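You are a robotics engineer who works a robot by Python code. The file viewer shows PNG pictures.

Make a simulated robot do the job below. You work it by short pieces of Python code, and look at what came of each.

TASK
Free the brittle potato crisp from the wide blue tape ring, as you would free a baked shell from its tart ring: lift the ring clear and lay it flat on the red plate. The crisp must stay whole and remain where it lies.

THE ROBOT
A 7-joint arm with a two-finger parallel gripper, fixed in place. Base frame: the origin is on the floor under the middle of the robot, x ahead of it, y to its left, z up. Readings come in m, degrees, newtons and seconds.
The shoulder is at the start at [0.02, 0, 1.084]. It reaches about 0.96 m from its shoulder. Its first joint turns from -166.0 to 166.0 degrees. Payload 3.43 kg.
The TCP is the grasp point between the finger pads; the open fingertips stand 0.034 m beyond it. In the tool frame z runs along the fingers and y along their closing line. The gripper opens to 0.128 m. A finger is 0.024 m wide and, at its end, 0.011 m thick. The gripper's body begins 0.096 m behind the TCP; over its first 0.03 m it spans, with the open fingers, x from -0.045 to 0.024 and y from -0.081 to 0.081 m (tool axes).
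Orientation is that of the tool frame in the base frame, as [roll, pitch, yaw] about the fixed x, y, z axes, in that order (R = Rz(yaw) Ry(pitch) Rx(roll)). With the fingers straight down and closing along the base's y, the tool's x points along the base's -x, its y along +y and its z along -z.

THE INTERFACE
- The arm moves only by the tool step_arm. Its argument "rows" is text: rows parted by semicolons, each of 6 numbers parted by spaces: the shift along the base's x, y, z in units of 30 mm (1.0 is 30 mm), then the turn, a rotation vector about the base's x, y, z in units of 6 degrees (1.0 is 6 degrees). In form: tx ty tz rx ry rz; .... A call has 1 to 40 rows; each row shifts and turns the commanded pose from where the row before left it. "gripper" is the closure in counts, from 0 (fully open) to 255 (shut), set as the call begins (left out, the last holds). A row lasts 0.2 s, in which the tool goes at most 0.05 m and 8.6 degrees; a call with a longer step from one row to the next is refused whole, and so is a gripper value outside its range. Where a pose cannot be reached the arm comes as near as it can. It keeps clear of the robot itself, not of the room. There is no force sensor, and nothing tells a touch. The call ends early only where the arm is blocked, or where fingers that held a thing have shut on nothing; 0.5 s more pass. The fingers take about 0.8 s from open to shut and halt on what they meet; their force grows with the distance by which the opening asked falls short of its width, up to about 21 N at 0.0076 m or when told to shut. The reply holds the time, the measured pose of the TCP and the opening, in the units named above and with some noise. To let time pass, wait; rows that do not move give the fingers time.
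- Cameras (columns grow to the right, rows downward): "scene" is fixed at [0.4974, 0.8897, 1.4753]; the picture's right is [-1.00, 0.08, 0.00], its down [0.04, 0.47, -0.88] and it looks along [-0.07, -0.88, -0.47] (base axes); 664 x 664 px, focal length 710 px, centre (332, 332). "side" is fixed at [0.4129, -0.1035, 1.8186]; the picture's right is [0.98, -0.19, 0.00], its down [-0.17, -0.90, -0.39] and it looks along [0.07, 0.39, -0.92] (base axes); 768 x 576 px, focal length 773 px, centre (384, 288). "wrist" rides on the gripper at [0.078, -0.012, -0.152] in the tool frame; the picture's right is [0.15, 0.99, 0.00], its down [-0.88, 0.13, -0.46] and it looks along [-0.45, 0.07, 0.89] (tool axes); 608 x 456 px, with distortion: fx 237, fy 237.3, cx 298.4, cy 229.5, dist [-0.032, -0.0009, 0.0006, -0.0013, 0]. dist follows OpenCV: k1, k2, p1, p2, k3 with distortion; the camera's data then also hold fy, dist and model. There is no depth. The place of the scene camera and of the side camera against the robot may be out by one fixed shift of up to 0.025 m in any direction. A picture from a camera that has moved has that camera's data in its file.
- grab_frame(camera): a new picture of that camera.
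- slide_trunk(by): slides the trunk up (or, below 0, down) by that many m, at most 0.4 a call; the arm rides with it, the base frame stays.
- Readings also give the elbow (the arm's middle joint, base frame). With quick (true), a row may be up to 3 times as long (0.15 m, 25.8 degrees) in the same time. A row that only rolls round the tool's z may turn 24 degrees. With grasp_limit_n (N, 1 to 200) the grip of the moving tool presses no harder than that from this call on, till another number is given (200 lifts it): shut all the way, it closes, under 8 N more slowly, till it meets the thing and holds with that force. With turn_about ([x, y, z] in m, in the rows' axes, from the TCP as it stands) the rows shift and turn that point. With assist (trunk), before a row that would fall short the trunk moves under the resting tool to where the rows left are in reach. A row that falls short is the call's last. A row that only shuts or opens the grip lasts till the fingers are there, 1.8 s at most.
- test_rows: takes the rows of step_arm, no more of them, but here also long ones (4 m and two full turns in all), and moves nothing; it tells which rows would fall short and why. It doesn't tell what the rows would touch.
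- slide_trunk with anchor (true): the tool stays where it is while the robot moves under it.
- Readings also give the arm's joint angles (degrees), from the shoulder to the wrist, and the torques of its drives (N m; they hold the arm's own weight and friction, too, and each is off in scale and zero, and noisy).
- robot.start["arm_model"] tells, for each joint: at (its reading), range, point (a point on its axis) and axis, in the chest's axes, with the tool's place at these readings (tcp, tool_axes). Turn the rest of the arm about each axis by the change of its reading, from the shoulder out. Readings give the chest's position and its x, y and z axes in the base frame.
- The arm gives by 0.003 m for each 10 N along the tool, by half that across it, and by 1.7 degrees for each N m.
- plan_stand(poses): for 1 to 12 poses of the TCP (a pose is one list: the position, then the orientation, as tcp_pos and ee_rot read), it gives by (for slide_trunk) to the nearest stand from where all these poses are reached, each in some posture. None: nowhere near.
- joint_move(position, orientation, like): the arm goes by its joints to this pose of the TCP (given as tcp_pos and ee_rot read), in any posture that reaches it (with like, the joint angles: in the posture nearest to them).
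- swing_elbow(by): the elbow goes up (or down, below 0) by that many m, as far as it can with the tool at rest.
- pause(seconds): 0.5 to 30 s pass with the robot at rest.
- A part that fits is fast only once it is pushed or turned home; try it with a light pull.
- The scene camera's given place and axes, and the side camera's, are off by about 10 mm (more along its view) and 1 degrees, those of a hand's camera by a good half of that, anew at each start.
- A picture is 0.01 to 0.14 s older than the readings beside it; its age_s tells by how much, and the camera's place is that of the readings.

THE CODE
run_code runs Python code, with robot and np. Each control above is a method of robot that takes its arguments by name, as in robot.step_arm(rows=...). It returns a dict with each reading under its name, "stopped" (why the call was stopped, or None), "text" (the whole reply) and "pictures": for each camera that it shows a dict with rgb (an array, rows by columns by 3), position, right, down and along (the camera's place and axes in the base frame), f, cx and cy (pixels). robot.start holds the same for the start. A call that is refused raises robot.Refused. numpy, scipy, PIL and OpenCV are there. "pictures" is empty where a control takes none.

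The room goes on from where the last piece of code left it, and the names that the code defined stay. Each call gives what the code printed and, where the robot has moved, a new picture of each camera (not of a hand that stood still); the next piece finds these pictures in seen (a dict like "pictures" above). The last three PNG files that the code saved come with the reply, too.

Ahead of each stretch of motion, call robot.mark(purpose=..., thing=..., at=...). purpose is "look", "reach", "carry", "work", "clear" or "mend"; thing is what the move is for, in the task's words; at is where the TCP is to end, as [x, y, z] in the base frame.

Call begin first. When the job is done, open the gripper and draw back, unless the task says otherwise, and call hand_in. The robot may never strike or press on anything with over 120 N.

Request:
begin()

```text
The code runs in /workdir/runs/start0.
t: 0.0
tcp_pos: [0.2169, 0.3628, 1.2392]
ee_rot: [-180.0, 0.0, -180.0]
grip_width: 0.1282
joint angles: [-49.1, 4.7, 13.6, 83.1, -1.1, 92.3, 62.6]
joint torques: [0.49, -13.89, -0.55, -10.4, 0.0, -0.06, -0.2]
elbow: [0.0541, 0.0541, 1.4376]
trunk travel left (down, up): [-0.148, 0.176]
chest position: [0.0016, -0.0009, 1.0841]
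chest axes: [[1.0, 0.0, 0.0], [0.0, 1.0, 0.0], [0.0, 0.0, 1.0]]
at 0 s; pictures: scene, wrist, side
```

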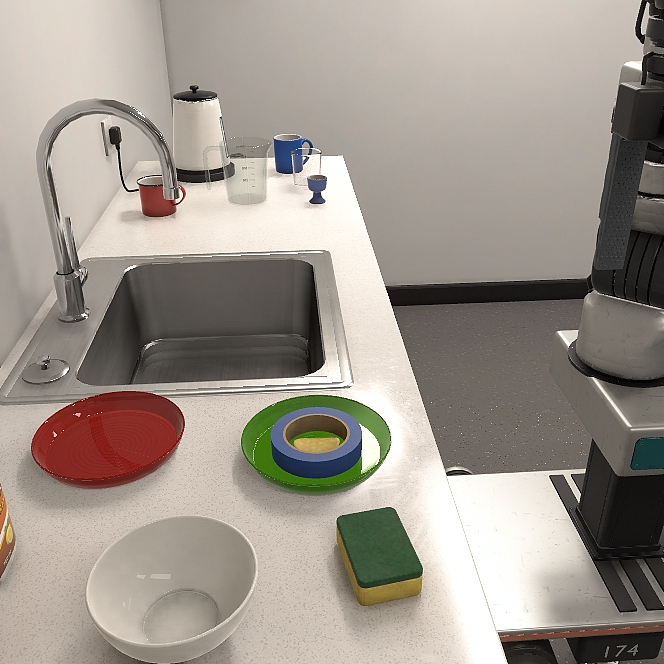

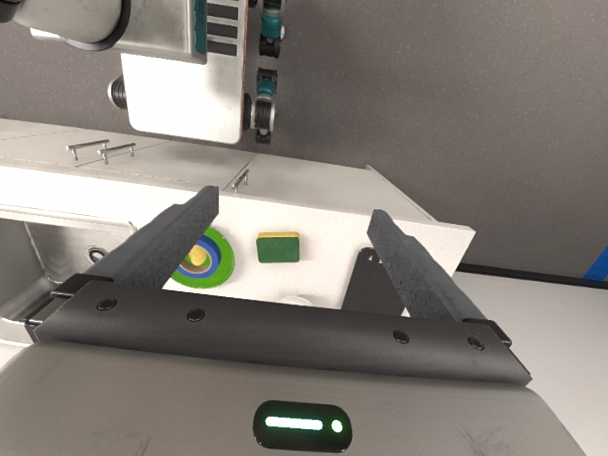

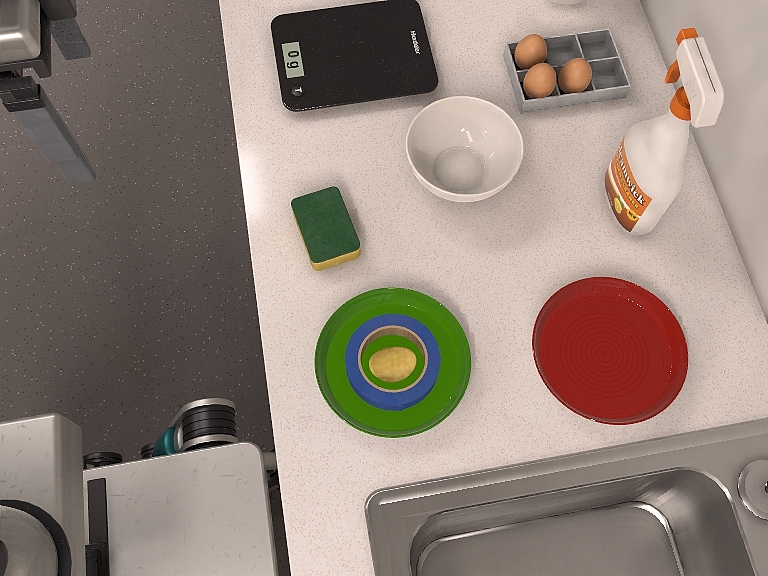

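```python
import cv2, json
from PIL import Image
S=robot.start
for k,v in S.items():
    if k!='pictures': print(k,v)
for n,p in S['pictures'].items():
    print(n,{k:v for k,v in p.items() if k!='rgb'})
def crop(p,box,s,name):
    im=Image.fromarray(p['rgb']).crop(box)
    im=im.resize((im.width*s,im.height*s),Image.BICUBIC); im.save(name)
P=S['pictures']
crop(P['scene'],(230,380,400,510),6,'a.png')
crop(P['side'],(305,275,485,445),6,'b.png')
crop(P['wrist'],(150,200,320,320),6,'c.png')
```

```text
stopped None
text t: 0.0
tcp_pos: [0.2169, 0.3628, 1.2392]
ee_rot: [-180.0, 0.0, -180.0]
grip_width: 0.1282
joint angles: [-49.1, 4.7, 13.6, 83.1, -1.1, 92.3, 62.6]
joint torques: [0.49, -13.89, -0.55, -10.4, 0.0, -0.06, -0.2]
elbow: [0.0541, 0.0541, 1.4376]
trunk travel left (down, up): [-0.148, 0.176]
chest position: [0.0016, -0.0009, 1.0841]
chest axes: [[1.0, 0.0, 0.0], [0.0, 1.0, 0.0], [0.0, 0.0, 1.0]]
t 0.0
tcp_pos [0.2169, 0.3628, 1.2392]
ee_rot [-180.0, 0.0, -180.0]
grip_width 0.1282
joint angles [-49.1, 4.7, 13.6, 83.1, -1.1, 92.3, 62.6]
joint torques [0.49, -13.89, -0.55, -10.4, 0.0, -0.06, -0.2]
elbow [0.0541, 0.0541, 1.4376]
trunk travel left (down, up) [-0.148, 0.176]
chest position [0.0016, -0.0009, 1.0841]
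chest axes [[1.0, 0.0, 0.0], [0.0, 1.0, 0.0], [0.0, 0.0, 1.0]]
arm_model {'at': [-49.12, 4.74, 13.56, 83.06, -1.11, 92.32, 62.6], 'range': [[-164.0, 164.0], [-84.0, 118.0], [-147.0, 147.0], [2.0, 147.0], [-164.0, 164.0], [-115.0, 115.0], [-172.0, 172.0]], 'point': [[0.02, 0.0, -0.15], [0.02, 0.0, 0.0], [0.0258, 0.0068, 0.1076], [0.0559, 0.0544, 0.3559], [0.1074, 0.1521, 0.3964], [0.2168, 0.3632, 0.406], [0.2168, 0.3633, 0.336]], 'axis': [[0.0, 0.0, -1.0], [-0.7561, 0.6545, 0.0], [0.0541, 0.0625, 0.9966], [-0.888, 0.4595, 0.0194], [0.4599, 0.887, 0.0406], [-0.8878, 0.4603, 0.0001], [0.0, 0.0001, -1.0]], 'slides': [False, False, False, False, False, False, False], 'tcp': [0.2168, 0.3633, 0.155], 'tool_axes': [[-1.0, 0.0, 0.0], [0.0, 1.0, 0.0001], [0.0, 0.0001, -1.0]]}
scene {'position': array([0.4974, 0.8897, 1.4753]), 'right': array([-0.9966,  0.0825,  0.    ]), 'down': array([ 0.0385,  0.465 , -0.8845]), 'along': array([-0.073 , -0.8814, -0.4666]), 'f': 710.1, 'cx': 332.0, 'cy': 332.0, 'age_s': 0.096}
wrist {'position': array([0.1389, 0.352 , 1.3923]), 'right': array([-0.1468,  0.9891,  0.001 ]), 'down': array([0.8807, 0.1303, 0.4554]), 'along': array([ 0.4503,  0.0677, -0.8903]), 'f': 237.0, 'cx': 298.4, 'cy': 229.5, 'fy': 237.3, 'dist': array([-0.032 , -0.0009,  0.0006, -0.0013,  0.    ]), 'model': 'radial', 'age_s': 0.1}
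side {'position': array([ 0.4129, -0.1035,  1.8186]), 'right': array([ 0.9825, -0.1863,  0.    ]), 'down': array([-0.1714, -0.9038, -0.392 ]), 'along': array([ 0.073 ,  0.3852, -0.92  ]), 'f': 773.0, 'cx': 384.0, 'cy': 288.0, 'age_s': 0.098}
at 0 s; pictures: a.png, b.png, c.png
```

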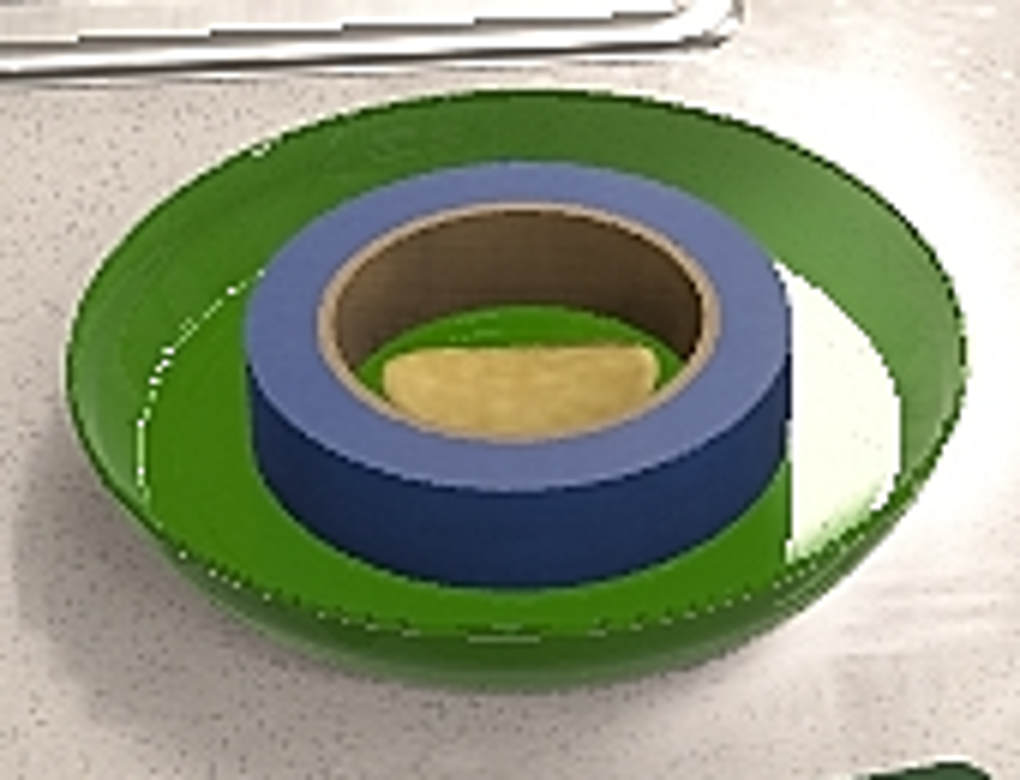

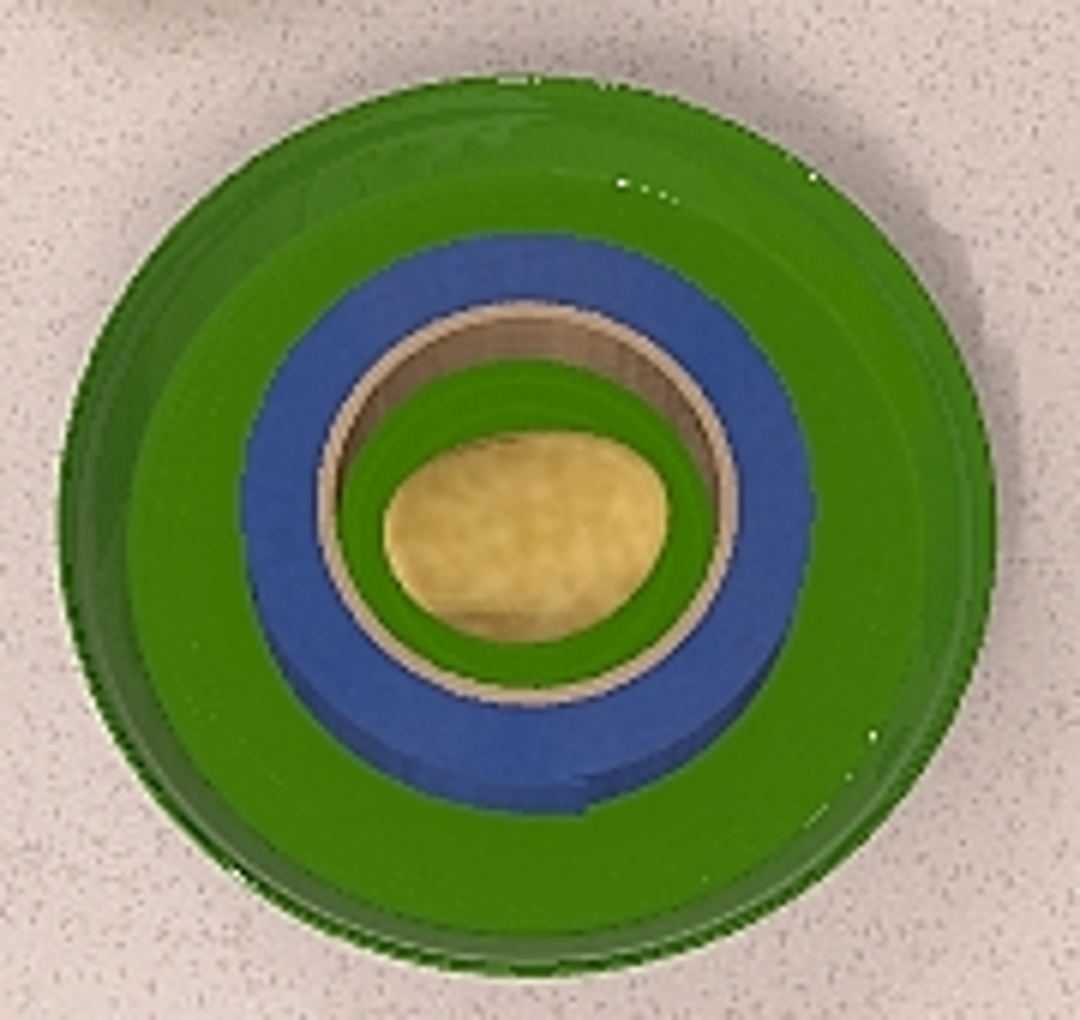

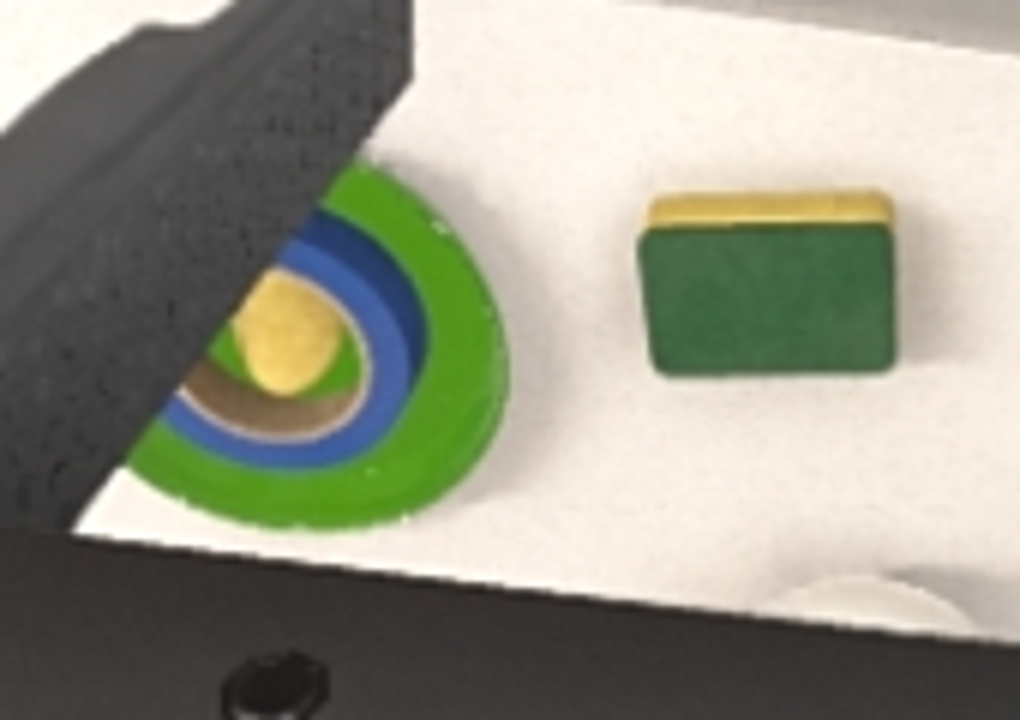

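```python
from scipy.optimize import least_squares
def ray(p,u,v):
    if 'dist' in p:
        K=np.array([[p['f'],0,p['cx']],[0,p['fy'],p['cy']],[0,0,1]])
        x,y=cv2.undistortPoints(np.array([[[u,v]]],float),K,np.array(p['dist'])).ravel()
    else:
        x,y=(u-p['cx'])/p['f'],(v-p['cy'])/p['f']
    d=p['along']+x*p['right']+y*p['down']
    return d/np.linalg.norm(d)
def proj(p,X):
    X=np.atleast_2d(X)-p['position']
    x=X@p['right']/(X@p['along']); y=X@p['down']/(X@p['along'])
    if 'dist' in p:
        k1,k2,p1,p2,k3=p['dist']; r2=x*x+y*y; k=1+k1*r2+k2*r2**2+k3*r2**3
        x,y=x*k+2*p1*x*y+p2*(r2+2*x*x), y*k+p1*(r2+2*y*y)+2*p2*x*y
    return np.stack([p['cx']+p['f']*x,p['cy']+p.get('fy',p['f'])*y],1)
def onz(p,u,v,z):
    d=ray(p,u,v); return p['position']+d*(z-p['position'][2])/d[2]
def tri(obs):
    A=np.zeros((3,3));b=np.zeros(3)
    for p,u,v in obs:
        d=ray(p,u,v);M=np.eye(3)-np.outer(d,d);A+=M;b+=M@p['position']
    X=np.linalg.solve(A,b)
    return X,[np.round(proj(p,X)[0]-[u,v],1) for p,u,v in obs]
sc,sd,wr=P['scene'],P['side'],P['wrist']
print('ring top',tri([(sc,230+520/6,380+318/6),(sd,305+528/6,275+503/6)]))
print('ring top3',tri([(sc,230+520/6,380+318/6),(sd,305+528/6,275+503/6),(wr,150+272/6,200+353/6)]))
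def cp(pts,o): return np.array(pts)/6+np.array(o)
# circle data
circ={
 'ringtop':[(sc,cp([(246,330),(790,320),(520,161),(520,490),(300,230),(735,222),(305,432),(735,428)],(230,380))),(sd,cp([(240,510),(815,510),(530,232),(530,786),(325,310),(730,310)],(305,275)))],
 'core':[(sc,cp([(318,322),(721,320),(520,200),(520,443)],(230,380))),(sd,cp([(317,503),(740,503),(528,300),(528,706)],(305,275)))],
 'grim':[(sc,cp([(66,370),(968,350),(520,89),(510,640)],(230,380))),(sd,cp([(56,525),(997,525),(528,74),(528,978)],(305,275)))]}
for n,obs in circ.items():
    for z in (0.89,0.90,0.91,0.92,0.93,0.94,0.95,0.96):
        out=[]
        for p,pts in obs:
            X=np.array([onz(p,u,v,z) for u,v in pts])[:,:2]
            r=least_squares(lambda q:np.linalg.norm(X-q[:2],axis=1)-q[2],[*X.mean(0),0.05])
            out.append(np.round(r.x,4))
        print(n,z,*out)
crop(P['scene'],(20,375,200,505),6,'a.png')
crop(P['side'],(520,265,700,435),6,'b.png')
crop(P['side'],(0,0,150,200),5,'c.png')
```

```text
ring top (array([0.46596106, 0.16883182, 0.95361214]), [array([-7.3, -0.2]), array([-7.8,  0.8])])
ring top3 (array([0.46614291, 0.16896929, 0.95394922]), [array([-7.5, -0.4]), array([-7.7,  0.6]), array([-0. , -0.2])])
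ringtop 0.89 [0.4521 0.0819 0.0638] [0.4797 0.1884 0.0605]
ringtop 0.9 [0.4528 0.0957 0.0627] [0.479  0.1853 0.0599]
ringtop 0.91 [0.4536 0.1095 0.0616] [0.4782 0.1822 0.0592]
ringtop 0.92 [0.4544 0.1233 0.0605] [0.4775 0.179  0.0586]
ringtop 0.93 [0.4552 0.1371 0.0595] [0.4768 0.1759 0.0579]
ringtop 0.94 [0.4559 0.1509 0.0584] [0.4761 0.1727 0.0573]
ringtop 0.95 [0.4567 0.1647 0.0573] [0.4754 0.1696 0.0566]
ringtop 0.96 [0.4575 0.1785 0.0562] [0.4746 0.1664 0.056 ]
core 0.89 [0.452  0.0818 0.0471] [0.4799 0.1889 0.0444]
core 0.9 [0.4528 0.0956 0.0463] [0.4792 0.1857 0.0439]
core 0.91 [0.4535 0.1094 0.0455] [0.4785 0.1826 0.0434]
core 0.92 [0.4543 0.1232 0.0447] [0.4778 0.1795 0.043 ]
core 0.93 [0.4551 0.137  0.0439] [0.477  0.1763 0.0425]
core 0.94 [0.4559 0.1508 0.0431] [0.4763 0.1732 0.042 ]
core 0.95 [0.4566 0.1646 0.0423] [0.4756 0.17   0.0415]
core 0.96 [0.4574 0.1784 0.0415] [0.4749 0.1669 0.0411]
grim 0.89 [0.4529 0.0902 0.1044] [0.4791 0.1871 0.0986]
grim 0.9 [0.4537 0.1039 0.1026] [0.4784 0.184  0.0975]
grim 0.91 [0.4544 0.1175 0.1008] [0.4777 0.1809 0.0965]
grim 0.92 [0.4552 0.1312 0.099 ] [0.477  0.1777 0.0954]
grim 0.93 [0.456  0.1449 0.0973] [0.4763 0.1746 0.0944]
grim 0.94 [0.4567 0.1585 0.0955] [0.4756 0.1715 0.0933]
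grim 0.95 [0.4575 0.1722 0.0937] [0.4749 0.1684 0.0922]
grim 0.96 [0.4582 0.1858 0.0919] [0.4741 0.1652 0.0912]
at 0 s; pictures: a.png, b.png, c.png
```

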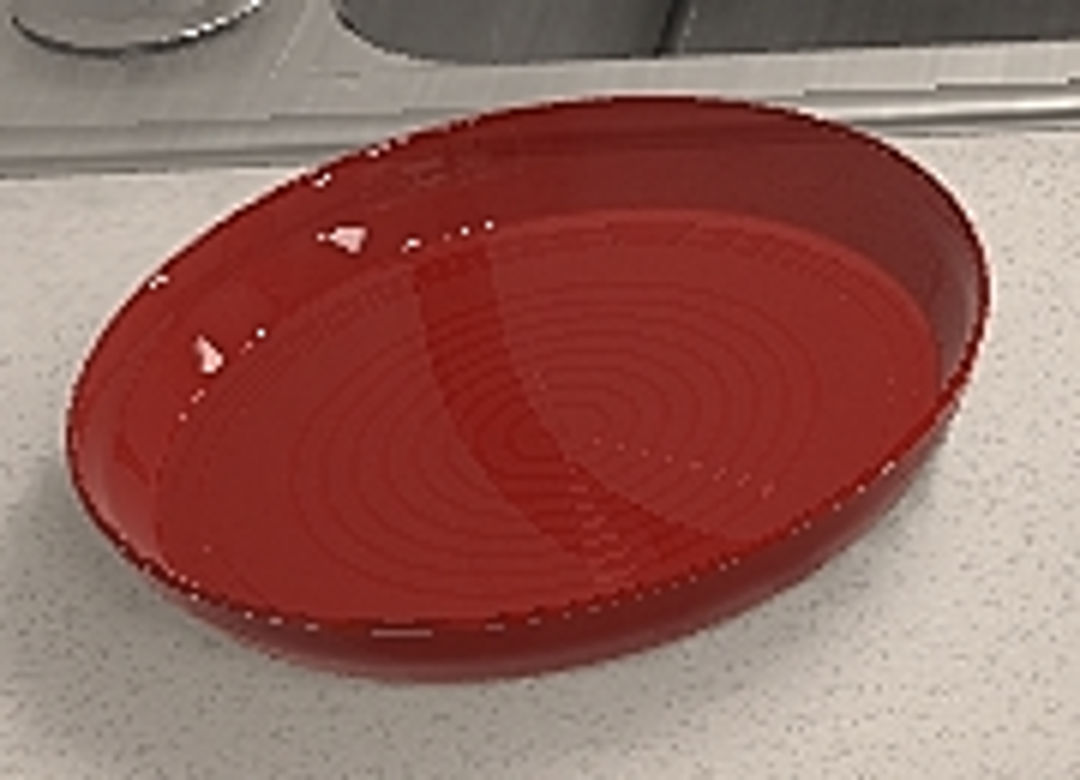

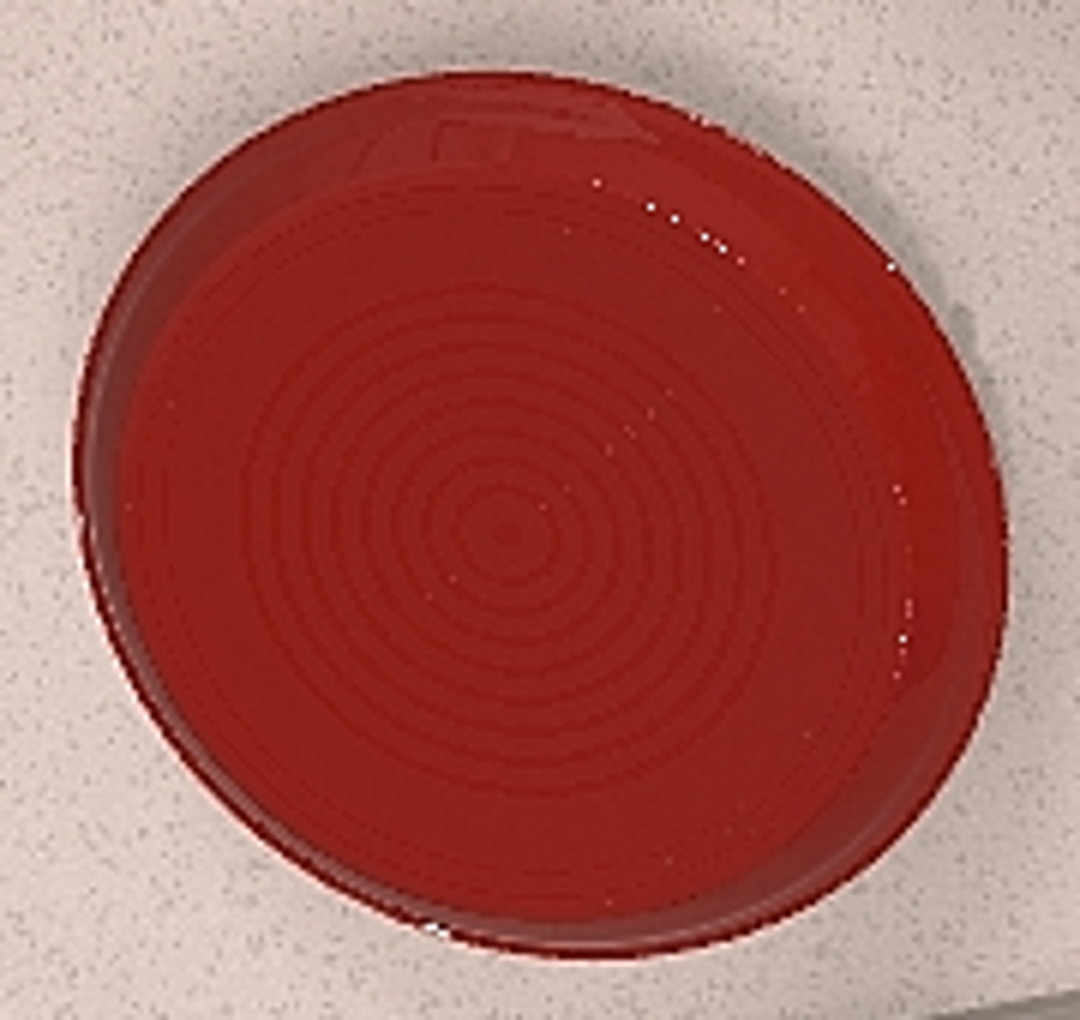

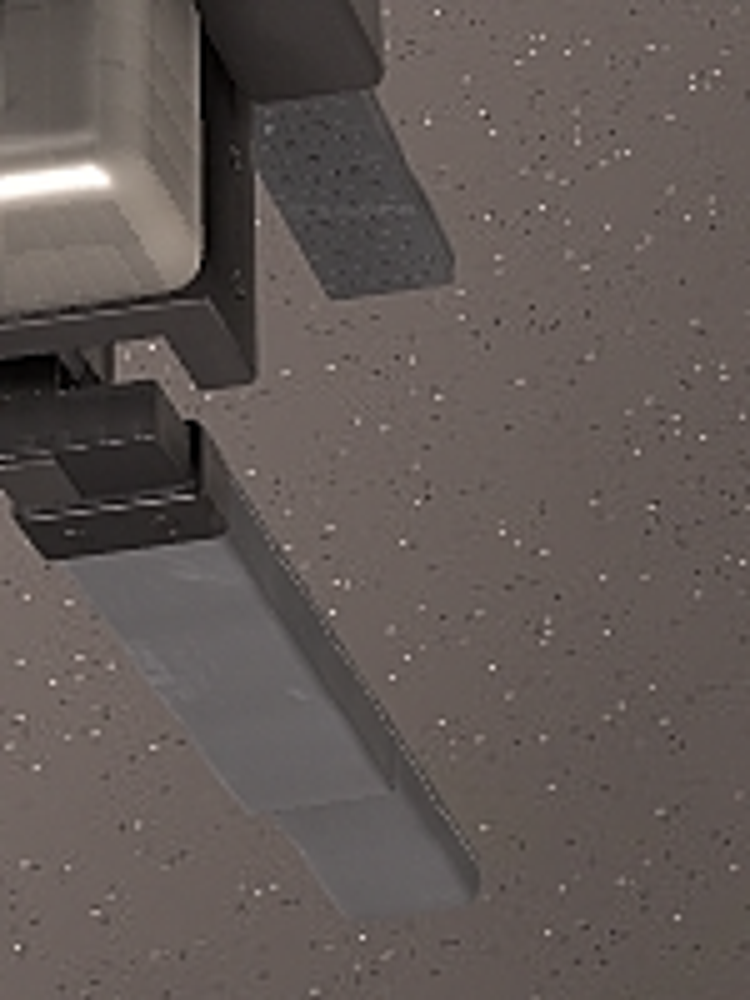

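```python
from scipy.spatial.transform import Rotation as Rot
from PIL import ImageDraw
def tips(r):
    R=Rot.from_euler('xyz',r['ee_rot'],degrees=True).as_matrix(); w=r['grip_width']/2
    L=[]
    for s in (-1,1):
        for (x,y) in ((-.012,w),(.012,w),(.012,w+.011),(-.012,w+.011)):
            L.append(np.array(r['tcp_pos'])+R@np.array([x,s*y,0.034]))
    return np.array(L)
def overlay(p,box,s,name,polys=(),col='yellow'):
    im=Image.fromarray(p['rgb']).crop(box); im=im.resize((im.width*s,im.height*s),Image.BICUBIC)
    d=ImageDraw.Draw(im)
    for X in polys:
        uv=(proj(p,X)-box[:2])*s
        d.line([tuple(a) for a in np.vstack([uv,uv[:1]])],fill=col,width=1)
    im.save(name)
T=tips(S)
for p in (sc,sd,wr): print(np.round(proj(p,T),1))
overlay(sc,(560,100,664,300),5,'a.png',[T[:4],T[4:]])
overlay(sd,(0,0,150,220),5,'b.png',[T[:4],T[4:]])
overlay(wr,(160,150,440,290),4,'c.png',[T[:4],T[4:]])
print('red centre',tri([(sc,20+556/6,375+434/6),(sd,520+506/6,265+533/6)]))
for z in (0.92,0.93,0.94): print(onz(sc,20+556/6,375+434/6,z),onz(sd,520+506/6,265+533/6,z))
print(robot.plan_stand(poses=[[0.466,0.169,0.97,-180,0,-180],[0.466,0.169,1.08,-180,0,-180],[0.72,0.13,1.05,-180,0,-180],[0.72,0.13,0.965,-180,0,-180]]))
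```

```text
[[565.1 282.7]
 [589.9 281.9]
 [585.3 277.2]
 [560.8 278.1]
 [626.3 349.1]
 [655.9 347.9]
 [662.9 354.8]
 [632.7 356.1]]
[[104.  187.8]
 [ 77.4 192. ]
 [ 77.8 202.4]
 [104.5 198.1]
 [ 97.8  75.7]
 [ 73.   79.5]
 [ 72.6  70.5]
 [ 97.3  66.8]]
[[221.6 214.5]
 [221.7 187.8]
 [208.1 185.9]
 [208.7 212.8]
 [365.9 233.8]
 [373.6 209.2]
 [385.9 211. ]
 [377.7 235.3]]
red centre (array([0.72298423, 0.13514891, 0.92373268]), [array([-5.7, -1.1]), array([-5.9,  1.7])])
[0.71676831 0.1332132  0.92      ] [0.73190239 0.13696421 0.92      ]
[0.71281786 0.14683623 0.93      ] [0.7283524  0.13428822 0.93      ]
[0.70886742 0.16045926 0.94      ] [0.7248024  0.13161223 0.94      ]
{'stopped': None, 'text': 'by: None', 'by': None, 'pictures': {}}
at 0 s; pictures: scene, wrist, side, a.png, b.png, c.png
```

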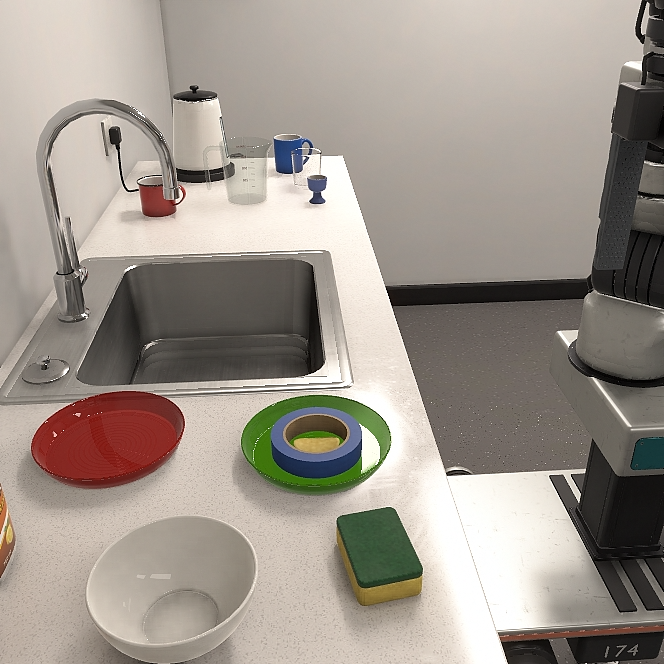

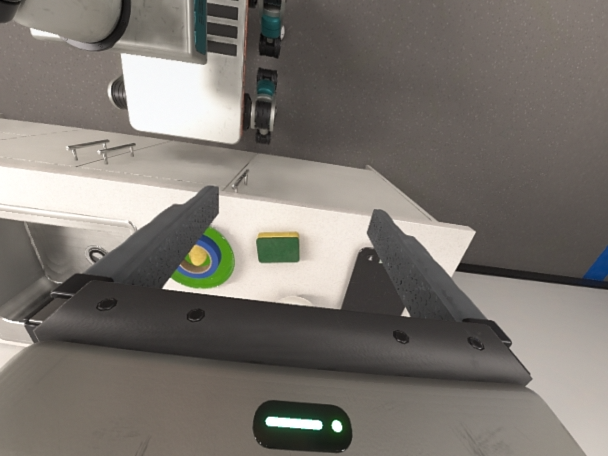

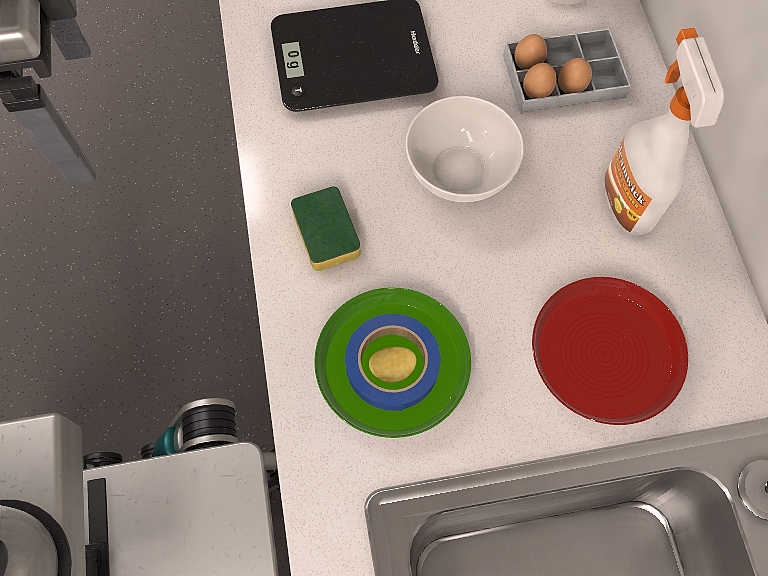

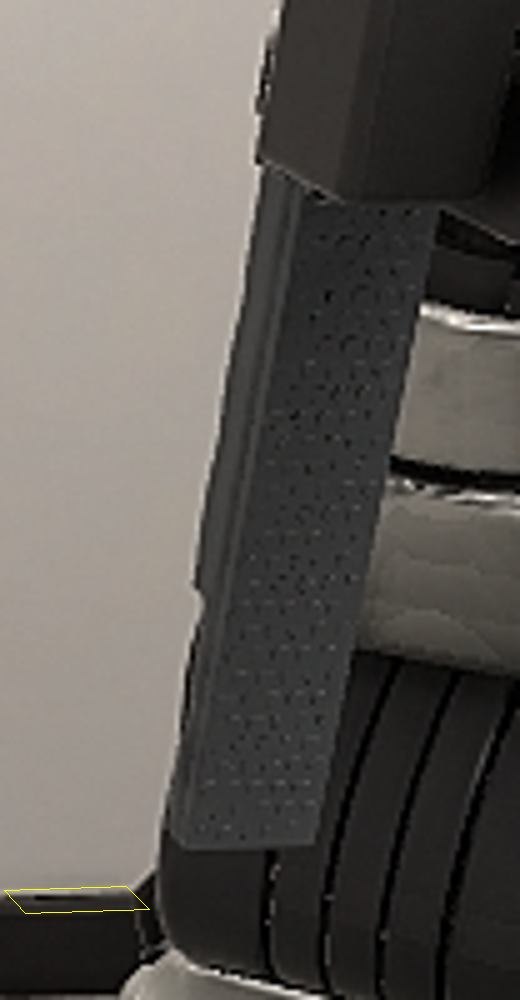

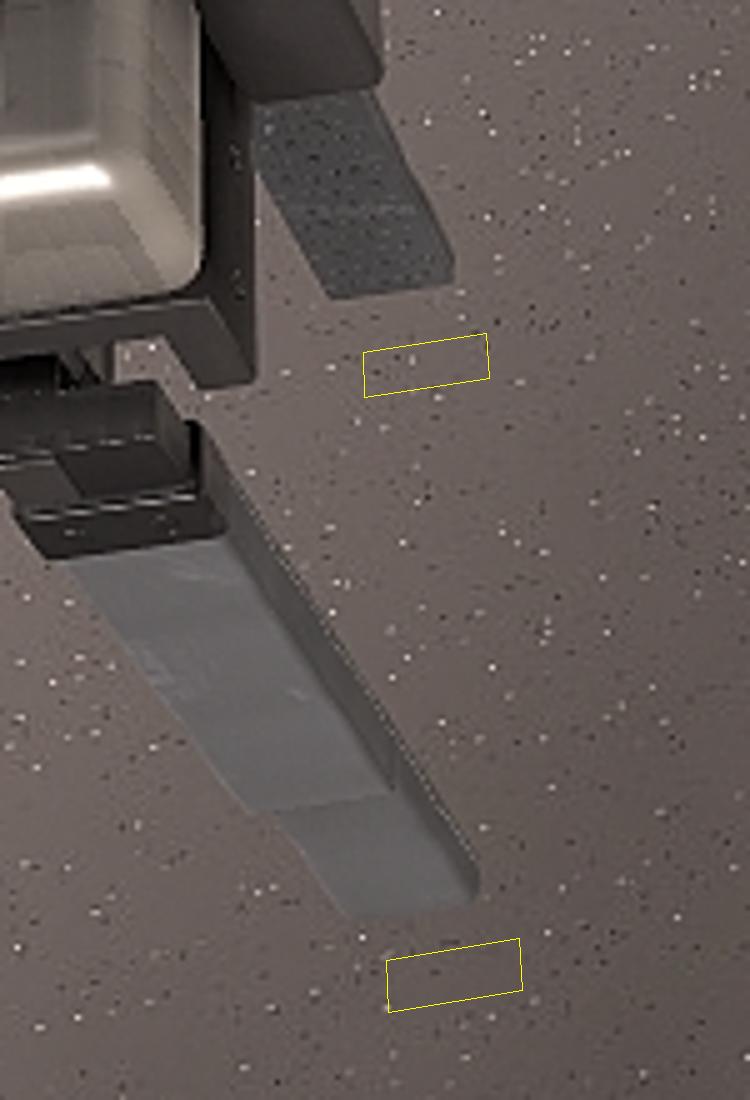

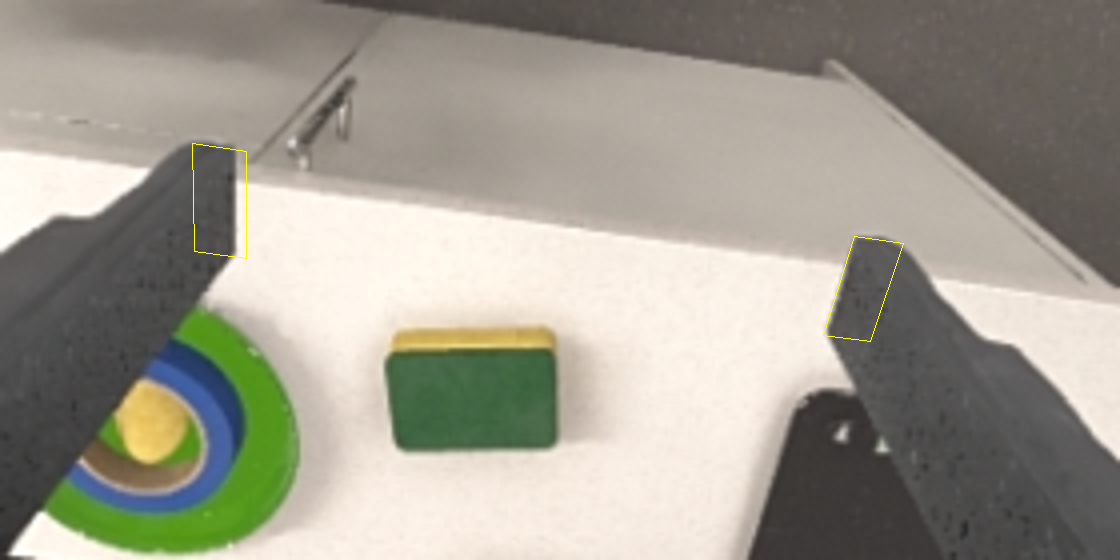

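```python
R0=Rot.from_euler('xyz',[-180,0,-180],degrees=True)
def ori(yaw,tilt): return Rot.from_euler('z',yaw,degrees=True)*Rot.from_euler('y',-tilt,degrees=True)*R0
def fmt(rows): return '; '.join(' '.join('%.4f'%a for a in r) for r in rows)
p0=np.array(S['tcp_pos'])
for tilt in (12,16,20,25):
    Rg=ori(10,tilt); e=list(Rg.as_euler('xyz',degrees=True))
    W=[np.array(a) for a in ([0.475,0.15,1.04],[0.475,0.15,0.955],[0.475,0.15,1.04],[0.735,0.115,1.03],[0.735,0.115,0.955])]
    rows=[np.r_[(W[0]-p0)/.03,np.degrees((Rg*R0.inv()).as_rotvec())/6]]+[np.r_[(b-a)/.03,0,0,0] for a,b in zip(W,W[1:])]
    print(tilt,np.round(Rg.as_matrix()[:,2],3),robot.test_rows(rows=fmt(rows))['text'])
crop(sc,(320,495,440,615),8,'a.png')
crop(sd,(275,175,375,280),8,'b.png')
crop(wr,(245,222,310,275),14,'c.png')
print('faucet base',onz(sc,73,315,0.92))
```

```text
12 [ 0.205  0.036 -0.978] every row is in reach
16 [ 0.271  0.048 -0.961] every row is in reach
20 [ 0.337  0.059 -0.94 ] every row is in reach
25 [ 0.416  0.073 -0.906] every row is in reach
faucet base [ 0.85840662 -0.26051116  0.92      ]
at 0 s; pictures: scene, wrist, side, a.png, b.png, c.png
```

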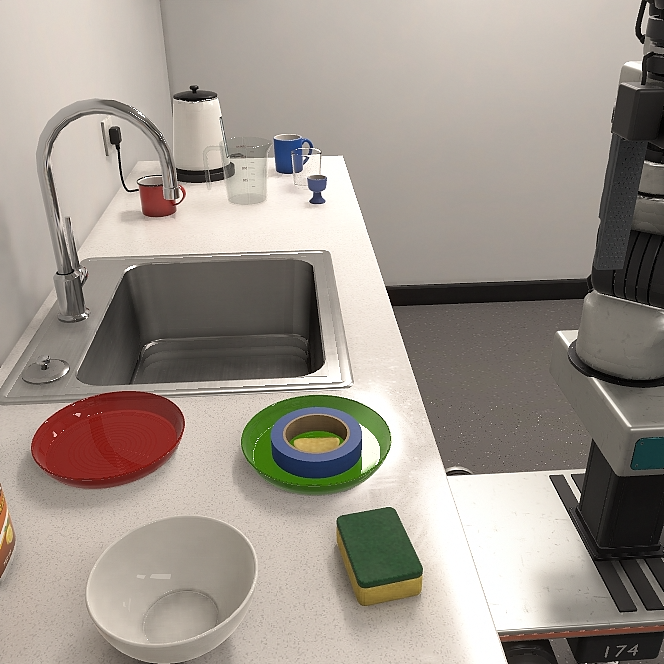

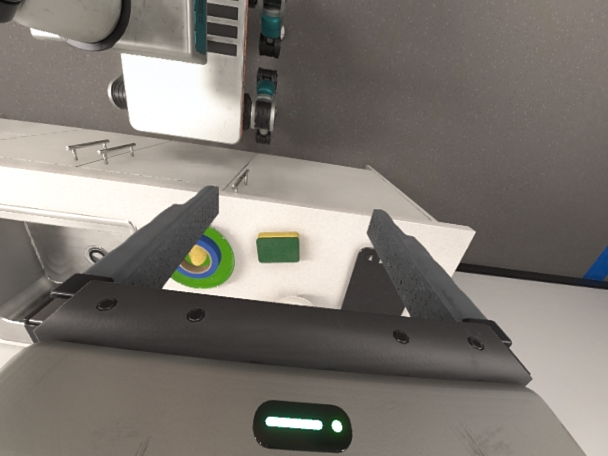

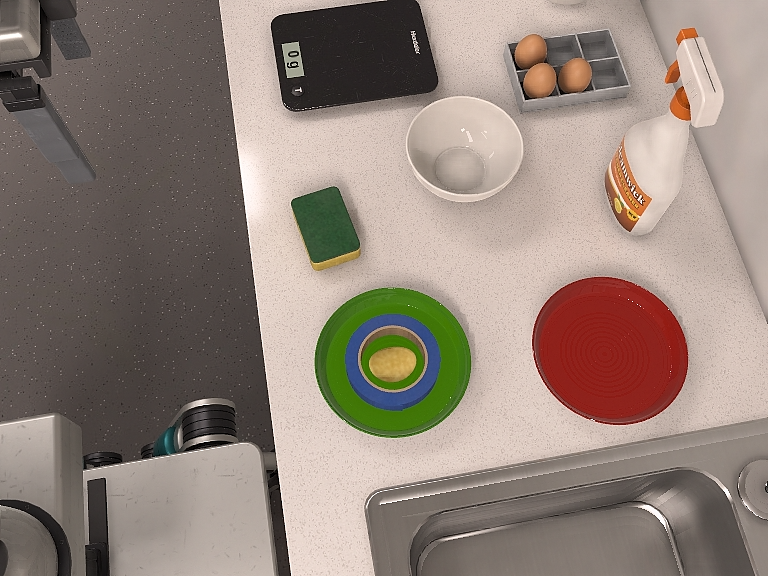

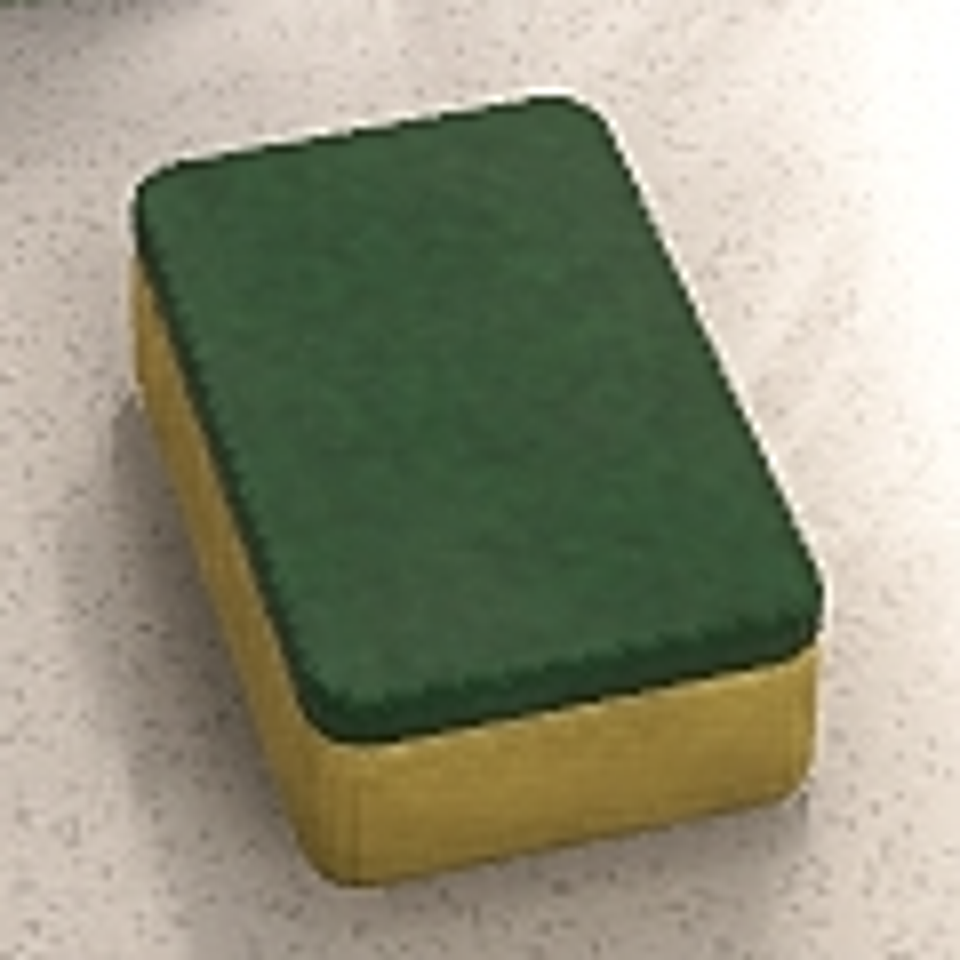

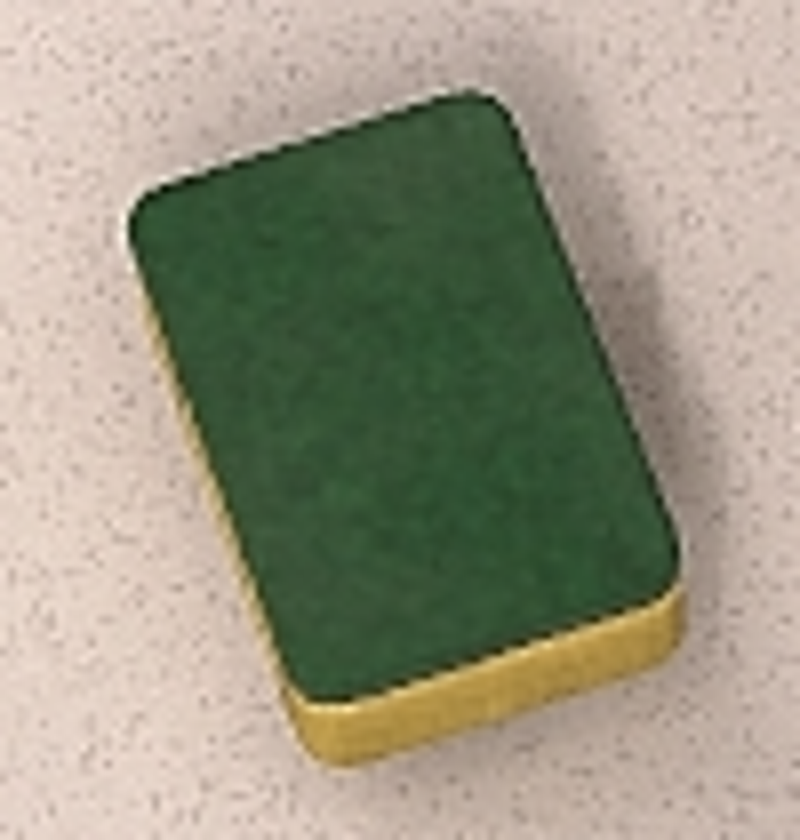

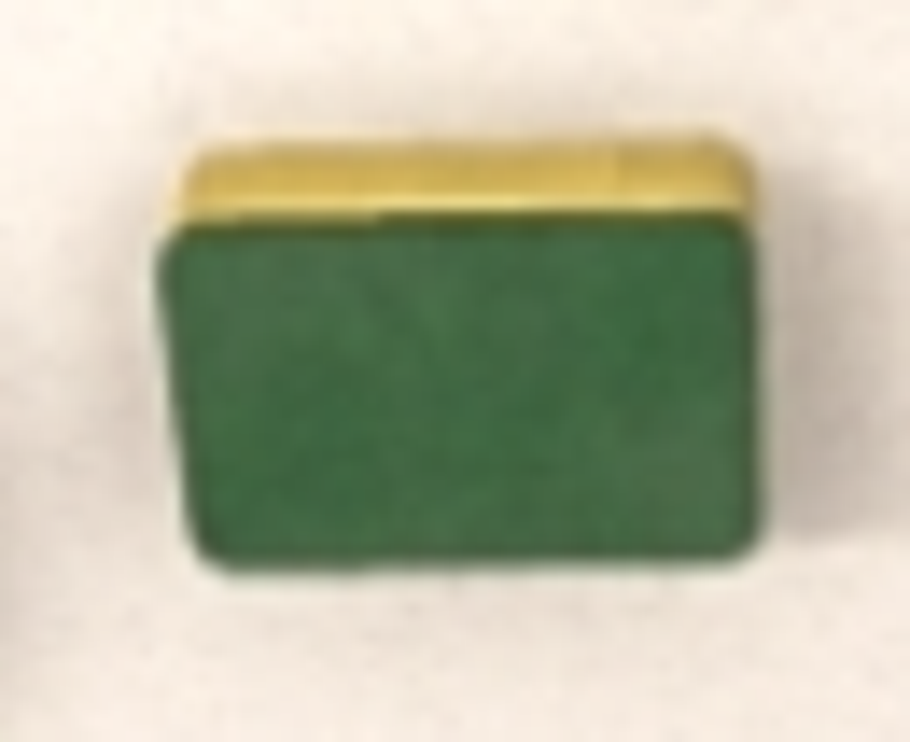

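```python
def Rof(r): return Rot.from_euler('xyz',r['ee_rot'],degrees=True).as_matrix()
def adj(p,q,Rt=np.eye(3)):
    o=dict(p); dR=Rot.from_rotvec(Rt@q[3:6]).as_matrix()
    o['position']=p['position']+Rt@q[:3]
    for k in ('right','down','along'): o[k]=dR@p[k]
    return o
views={'sc':('scene',sc,np.eye(3)),'sd':('side',sd,np.eye(3)),'w0':('wrist',wr,Rof(S))}
def cpx(pts,o,s): return np.array(pts,float)/s+np.array(o)
names=dict(rx=.48,ry=.15,rz=.95,ro=.056,rc=.041,rh=.03,gx=.48,gy=.15,gz=.945,gr=.092,px=.735,py=.115,pf=.92,sx=.42,sy=.33,sz=.945)
keys=list(names)
def C(c,r,n=180):
    a=np.linspace(0,2*np.pi,n,endpoint=False); return np.array(c)+r*np.stack([np.cos(a),np.sin(a),0*a],1)
def circles(m): return dict(ringtop=((m['rx'],m['ry'],m['rz']),m['ro']),core=((m['rx'],m['ry'],m['rz']),m['rc']),ringbot=((m['rx'],m['ry'],m['rz']-m['rh']),m['ro']),grim=((m['gx'],m['gy'],m['gz']),m['gr']),rrim=((m['px'],m['py'],m['gz']),m['gr']))
cobs=[]
for n,obs in circ.items():
    cobs+= [('sc',n,obs[0][1][:4]),('sd',n,obs[1][1][:4])]
cobs+=[('sc','ringbot',cpx([(520,590)],(230,380),6)),('sd','ringbot',cpx([(530,813)],(305,275),6)),
 ('sc','rrim',cpx([(66,440),(990,295),(650,95),(420,633)],(20,375),6)),('sd','rrim',cpx([(72,460),(1009,570),(490,69),(590,962)],(520,265),6)),
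 ('w0','core',cpx([(372,370),(283,443)],(150,200),6)),('w0','ringtop',cpx([(280,474)],(150,200),6)),('w0','grim',cpx([(320,533)],(150,200),6))]
fobs=[('sc',T[0],(560+188/5,100+851/5)),('sc',T[1],(560+314/5,100+846/5)),
 ('sd',T[4],(455/5,281/5)),('sd',T[5],(332/5,300/5)),
 ('w0',T[0],(160+236/4,150+257/4)),('w0',T[1],(160+236/4,150+149/4)),('w0',T[4],(160+827/4,150+336/4)),('w0',T[5],(160+856/4,150+236/4))]
pobs=[('sc','sp',(320+462/8,495+380/8)),('sd','sp',(275+405/8,175+382/8)),('w0','sp',(245+470/14,222+405/14)),
 ('sc','rc',(20+556/6,375+434/6)),('sd','rc',(520+506/6,265+533/6))]
def unpack(x):
    q={'scene':x[0:6]+np.r_[x[18:21],0,0,0],'side':x[6:12]+np.r_[x[18:21],0,0,0],'wrist':x[12:18]}
    return q,dict(zip(keys,x[21:]))
def res(x):
    q,m=unpack(x); V={k:adj(p,q[c],Rt) for k,(c,p,Rt) in views.items()}; cs=circles(m); r=[]
    for v,n,pts in cobs:
        c,rad=cs[n]; uv=proj(V[v],C(c,rad,360)); d=np.linalg.norm(pts[:,None]-uv[None],axis=2); i=d.argmin(1)
        t=uv[(i+1)%360]-uv[i-1]; t/=np.linalg.norm(t,axis=1)[:,None]; e=pts-uv[i]
        r+=list((e[:,0]*t[:,1]-e[:,1]*t[:,0])/0.5/max(1,np.sqrt(len(pts)/12)))
    for v,X,uv in fobs: r+=list((proj(V[v],X)[0]-uv)/0.7)
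    pts=dict(sp=(m['sx'],m['sy'],m['sz']),rc=(m['px'],m['py'],m['pf']))
    for v,n,uv in pobs: r+=list((proj(V[v],np.array(pts[n]))[0]-uv)/1.0)
    sig=np.r_[[.01]*3,[.015]*3,[.01]*3,[.015]*3,[.005]*3,[.008]*3,[.014]*3]
    return np.r_[r,x[:21]/sig]
x0=np.r_[np.zeros(21),list(names.values())]
def solve():
    global x0,Q,M,V
    s=least_squares(res,x0,x_scale=0.01); x0=s.x; Q,M=unpack(s.x); sd_=np.sqrt(np.diag(np.linalg.inv(s.jac.T@s.jac)))
    V={k:adj(p,Q[c],Rt) for k,(c,p,Rt) in views.items()}
    print('cost',s.cost,len(s.fun),'max',np.abs(s.fun).max())
    for k,v in Q.items(): print(k,np.round(v[:3],4),np.round(np.degrees(v[3:]),2))
    print({k:(round(float(M[k]),4),round(float(e),4)) for k,e in zip(keys,sd_[21:])})
solve()
```

```text
cost 5.103279114072972 85 max 1.036843153949608
scene [ 0.0182 -0.0087 -0.0073] [ 0.7  -0.21  0.58]
side [ 0.0058 -0.0071 -0.0019] [-0.66 -0.35  0.73]
wrist [-0.0017  0.0012  0.0036] [0.03 0.06 0.05]
{'rx': (0.4841, 0.0031), 'ry': (0.1578, 0.0032), 'rz': (0.9307, 0.0042), 'ro': (0.0572, 0.0007), 'rc': (0.0422, 0.0005), 'rh': (0.0252, 0.0009), 'gx': (0.4842, 0.0032), 'gy': (0.158, 0.0032), 'gz': (0.9249, 0.0043), 'gr': (0.0943, 0.0011), 'px': (0.7461, 0.0063), 'py': (0.1275, 0.0042), 'pf': (0.9001, 0.0049), 'sx': (0.4315, 0.0025), 'sy': (0.3508, 0.0021), 'sz': (0.9323, 0.0043)}
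at 0 s; pictures: none, as the robot has not moved
```

```python
Rg=ori(10,18); zt=Rg.as_matrix()[:,2]
off=-0.024*np.r_[zt[:2],0]
hover=np.array([M['rx'],M['ry'],0.995])+off
W=[hover,hover-[0,0,.052],hover+[0,0,.03],np.array([.755,.1275,1.02])+off,np.array([.755,.1275,.94])+off]
rows=[np.r_[(W[0]-p0)/.03,np.degrees((Rg*R0.inv()).as_rotvec())/6]]+[np.r_[(b-a)/.03,0,0,0] for a,b in zip(W,W[1:])]
t=robot.test_rows(rows=fmt(rows))['text']; print(t)
def ease(n):
    s=np.linspace(0,1,n+1); return (1-np.cos(np.pi*s))/2
n=17; s=ease(n)[:,None]
c1=np.r_[hover[:2],1.13]
path=(1-s)**2*p0+2*s*(1-s)*c1+s**2*hover
rv=np.degrees((Rg*R0.inv()).as_rotvec())
rows=np.c_[np.diff(path,axis=0)/.03,np.diff(s,axis=0)*rv/6]
print(np.linalg.norm(rows[:,:3],axis=1).max()*.03)
if 'every row' in t:
    robot.mark(purpose='reach',thing='blue tape ring',at=[float(a) for a in hover])
    r1=robot.step_arm(rows=fmt(rows),gripper=0); print(r1['text']); cmd=hover.copy(); print(cmd)
```

```text
every row is in reach
0.04376657614730799
t: 3.8
tcp_pos: [0.4768, 0.1573, 0.9949]
ee_rot: [-179.9, 17.7, -170.1]
grip_width: 0.1282
joint angles: [-24.2, 12.7, -3.9, 116.5, -4.4, 33.5, 13.8]
joint torques: [0.05, -16.05, -0.87, -9.67, -0.23, -0.42, -0.17]
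elbow: [0.1235, 0.0442, 1.4263]
joints allow a turn about the tool's z of: [210.0, -230.0]
trunk travel left (down, up): [-0.148, 0.176]
chest position: [0.0016, -0.0009, 1.0841]
chest axes: [[1.0, 0.0, -0.0001], [0.0, 1.0, 0.0], [0.0001, 0.0, 1.0]]
[0.47679658 0.15647804 0.995     ]
at 4 s; pictures: scene, wrist, side
```

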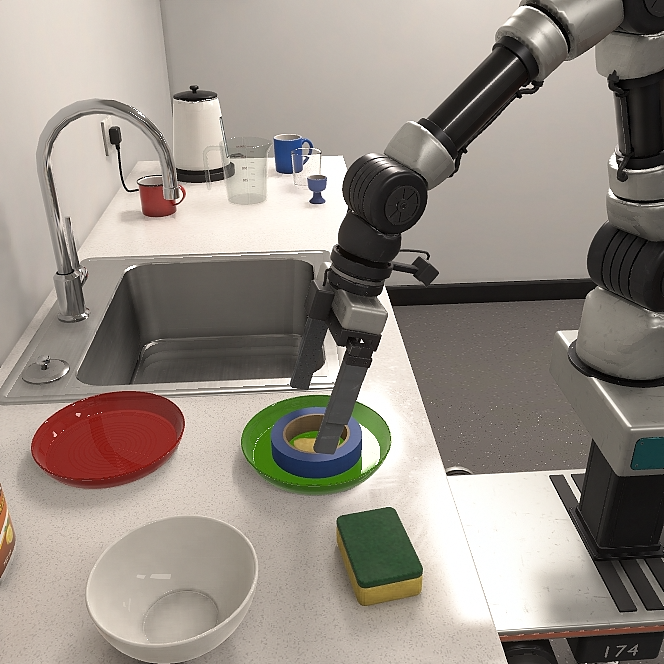

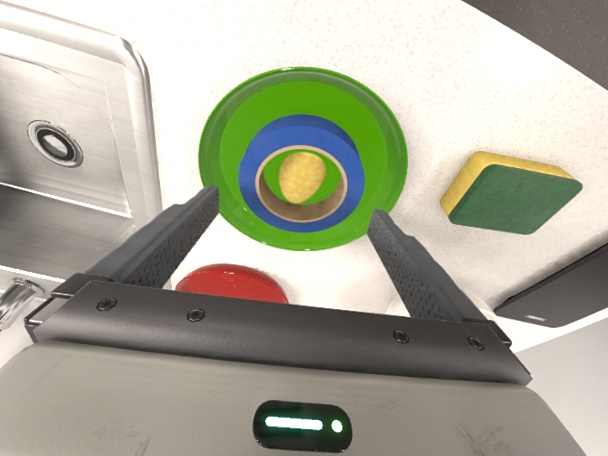

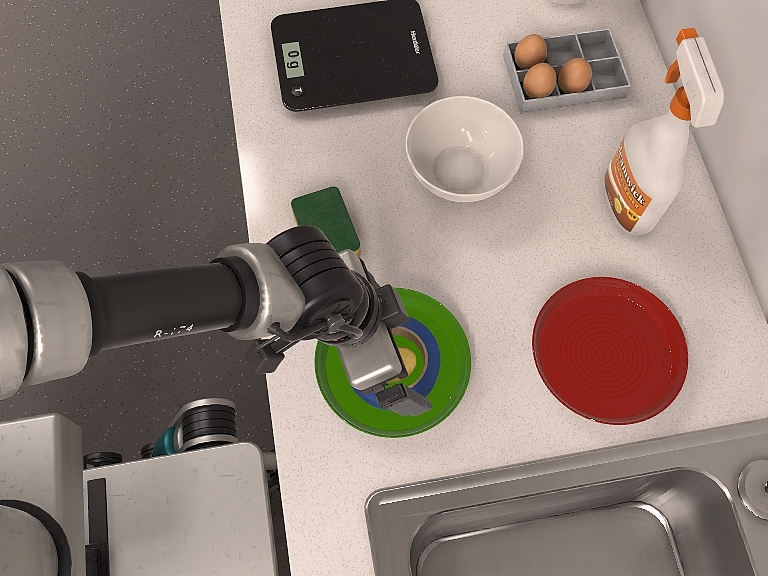

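```python
P1=dict(seen); T1=tips(r1)
views['w1']=('wrist',P1['wrist'],Rof(r1))
cs=circles(M); polys=[C(*cs[k]) for k in cs]
overlay(adj(P1['wrist'],Q['wrist'],Rof(r1)),(185,55,425,295),5,'a.png',polys+[T1[:4],T1[4:]])
overlay(adj(P1['scene'],Q['scene']),(260,350,380,490),8,'b.png',[T1[:4],T1[4:]])
overlay(adj(P1['side'],Q['side']),(365,365,445,430),12,'c.png',[T1[:4],T1[4:]])
print(np.round(proj(V['sc'],T1),1),np.round(proj(V['sd'],T1),1))
```

```text
[[294.3 383.9]
 [311.5 386.3]
 [309.7 381.9]
 [292.7 379.5]
 [316.3 442.6]
 [335.6 444.6]
 [337.9 450.4]
 [318.5 448.3]] [[425.  395.7]
 [405.7 404. ]
 [409.2 413. ]
 [428.5 404.7]
 [386.2 296.3]
 [368.  304.6]
 [365.  296.5]
 [383.  288.2]]
at 4 s; pictures: a.png, b.png, c.png
```

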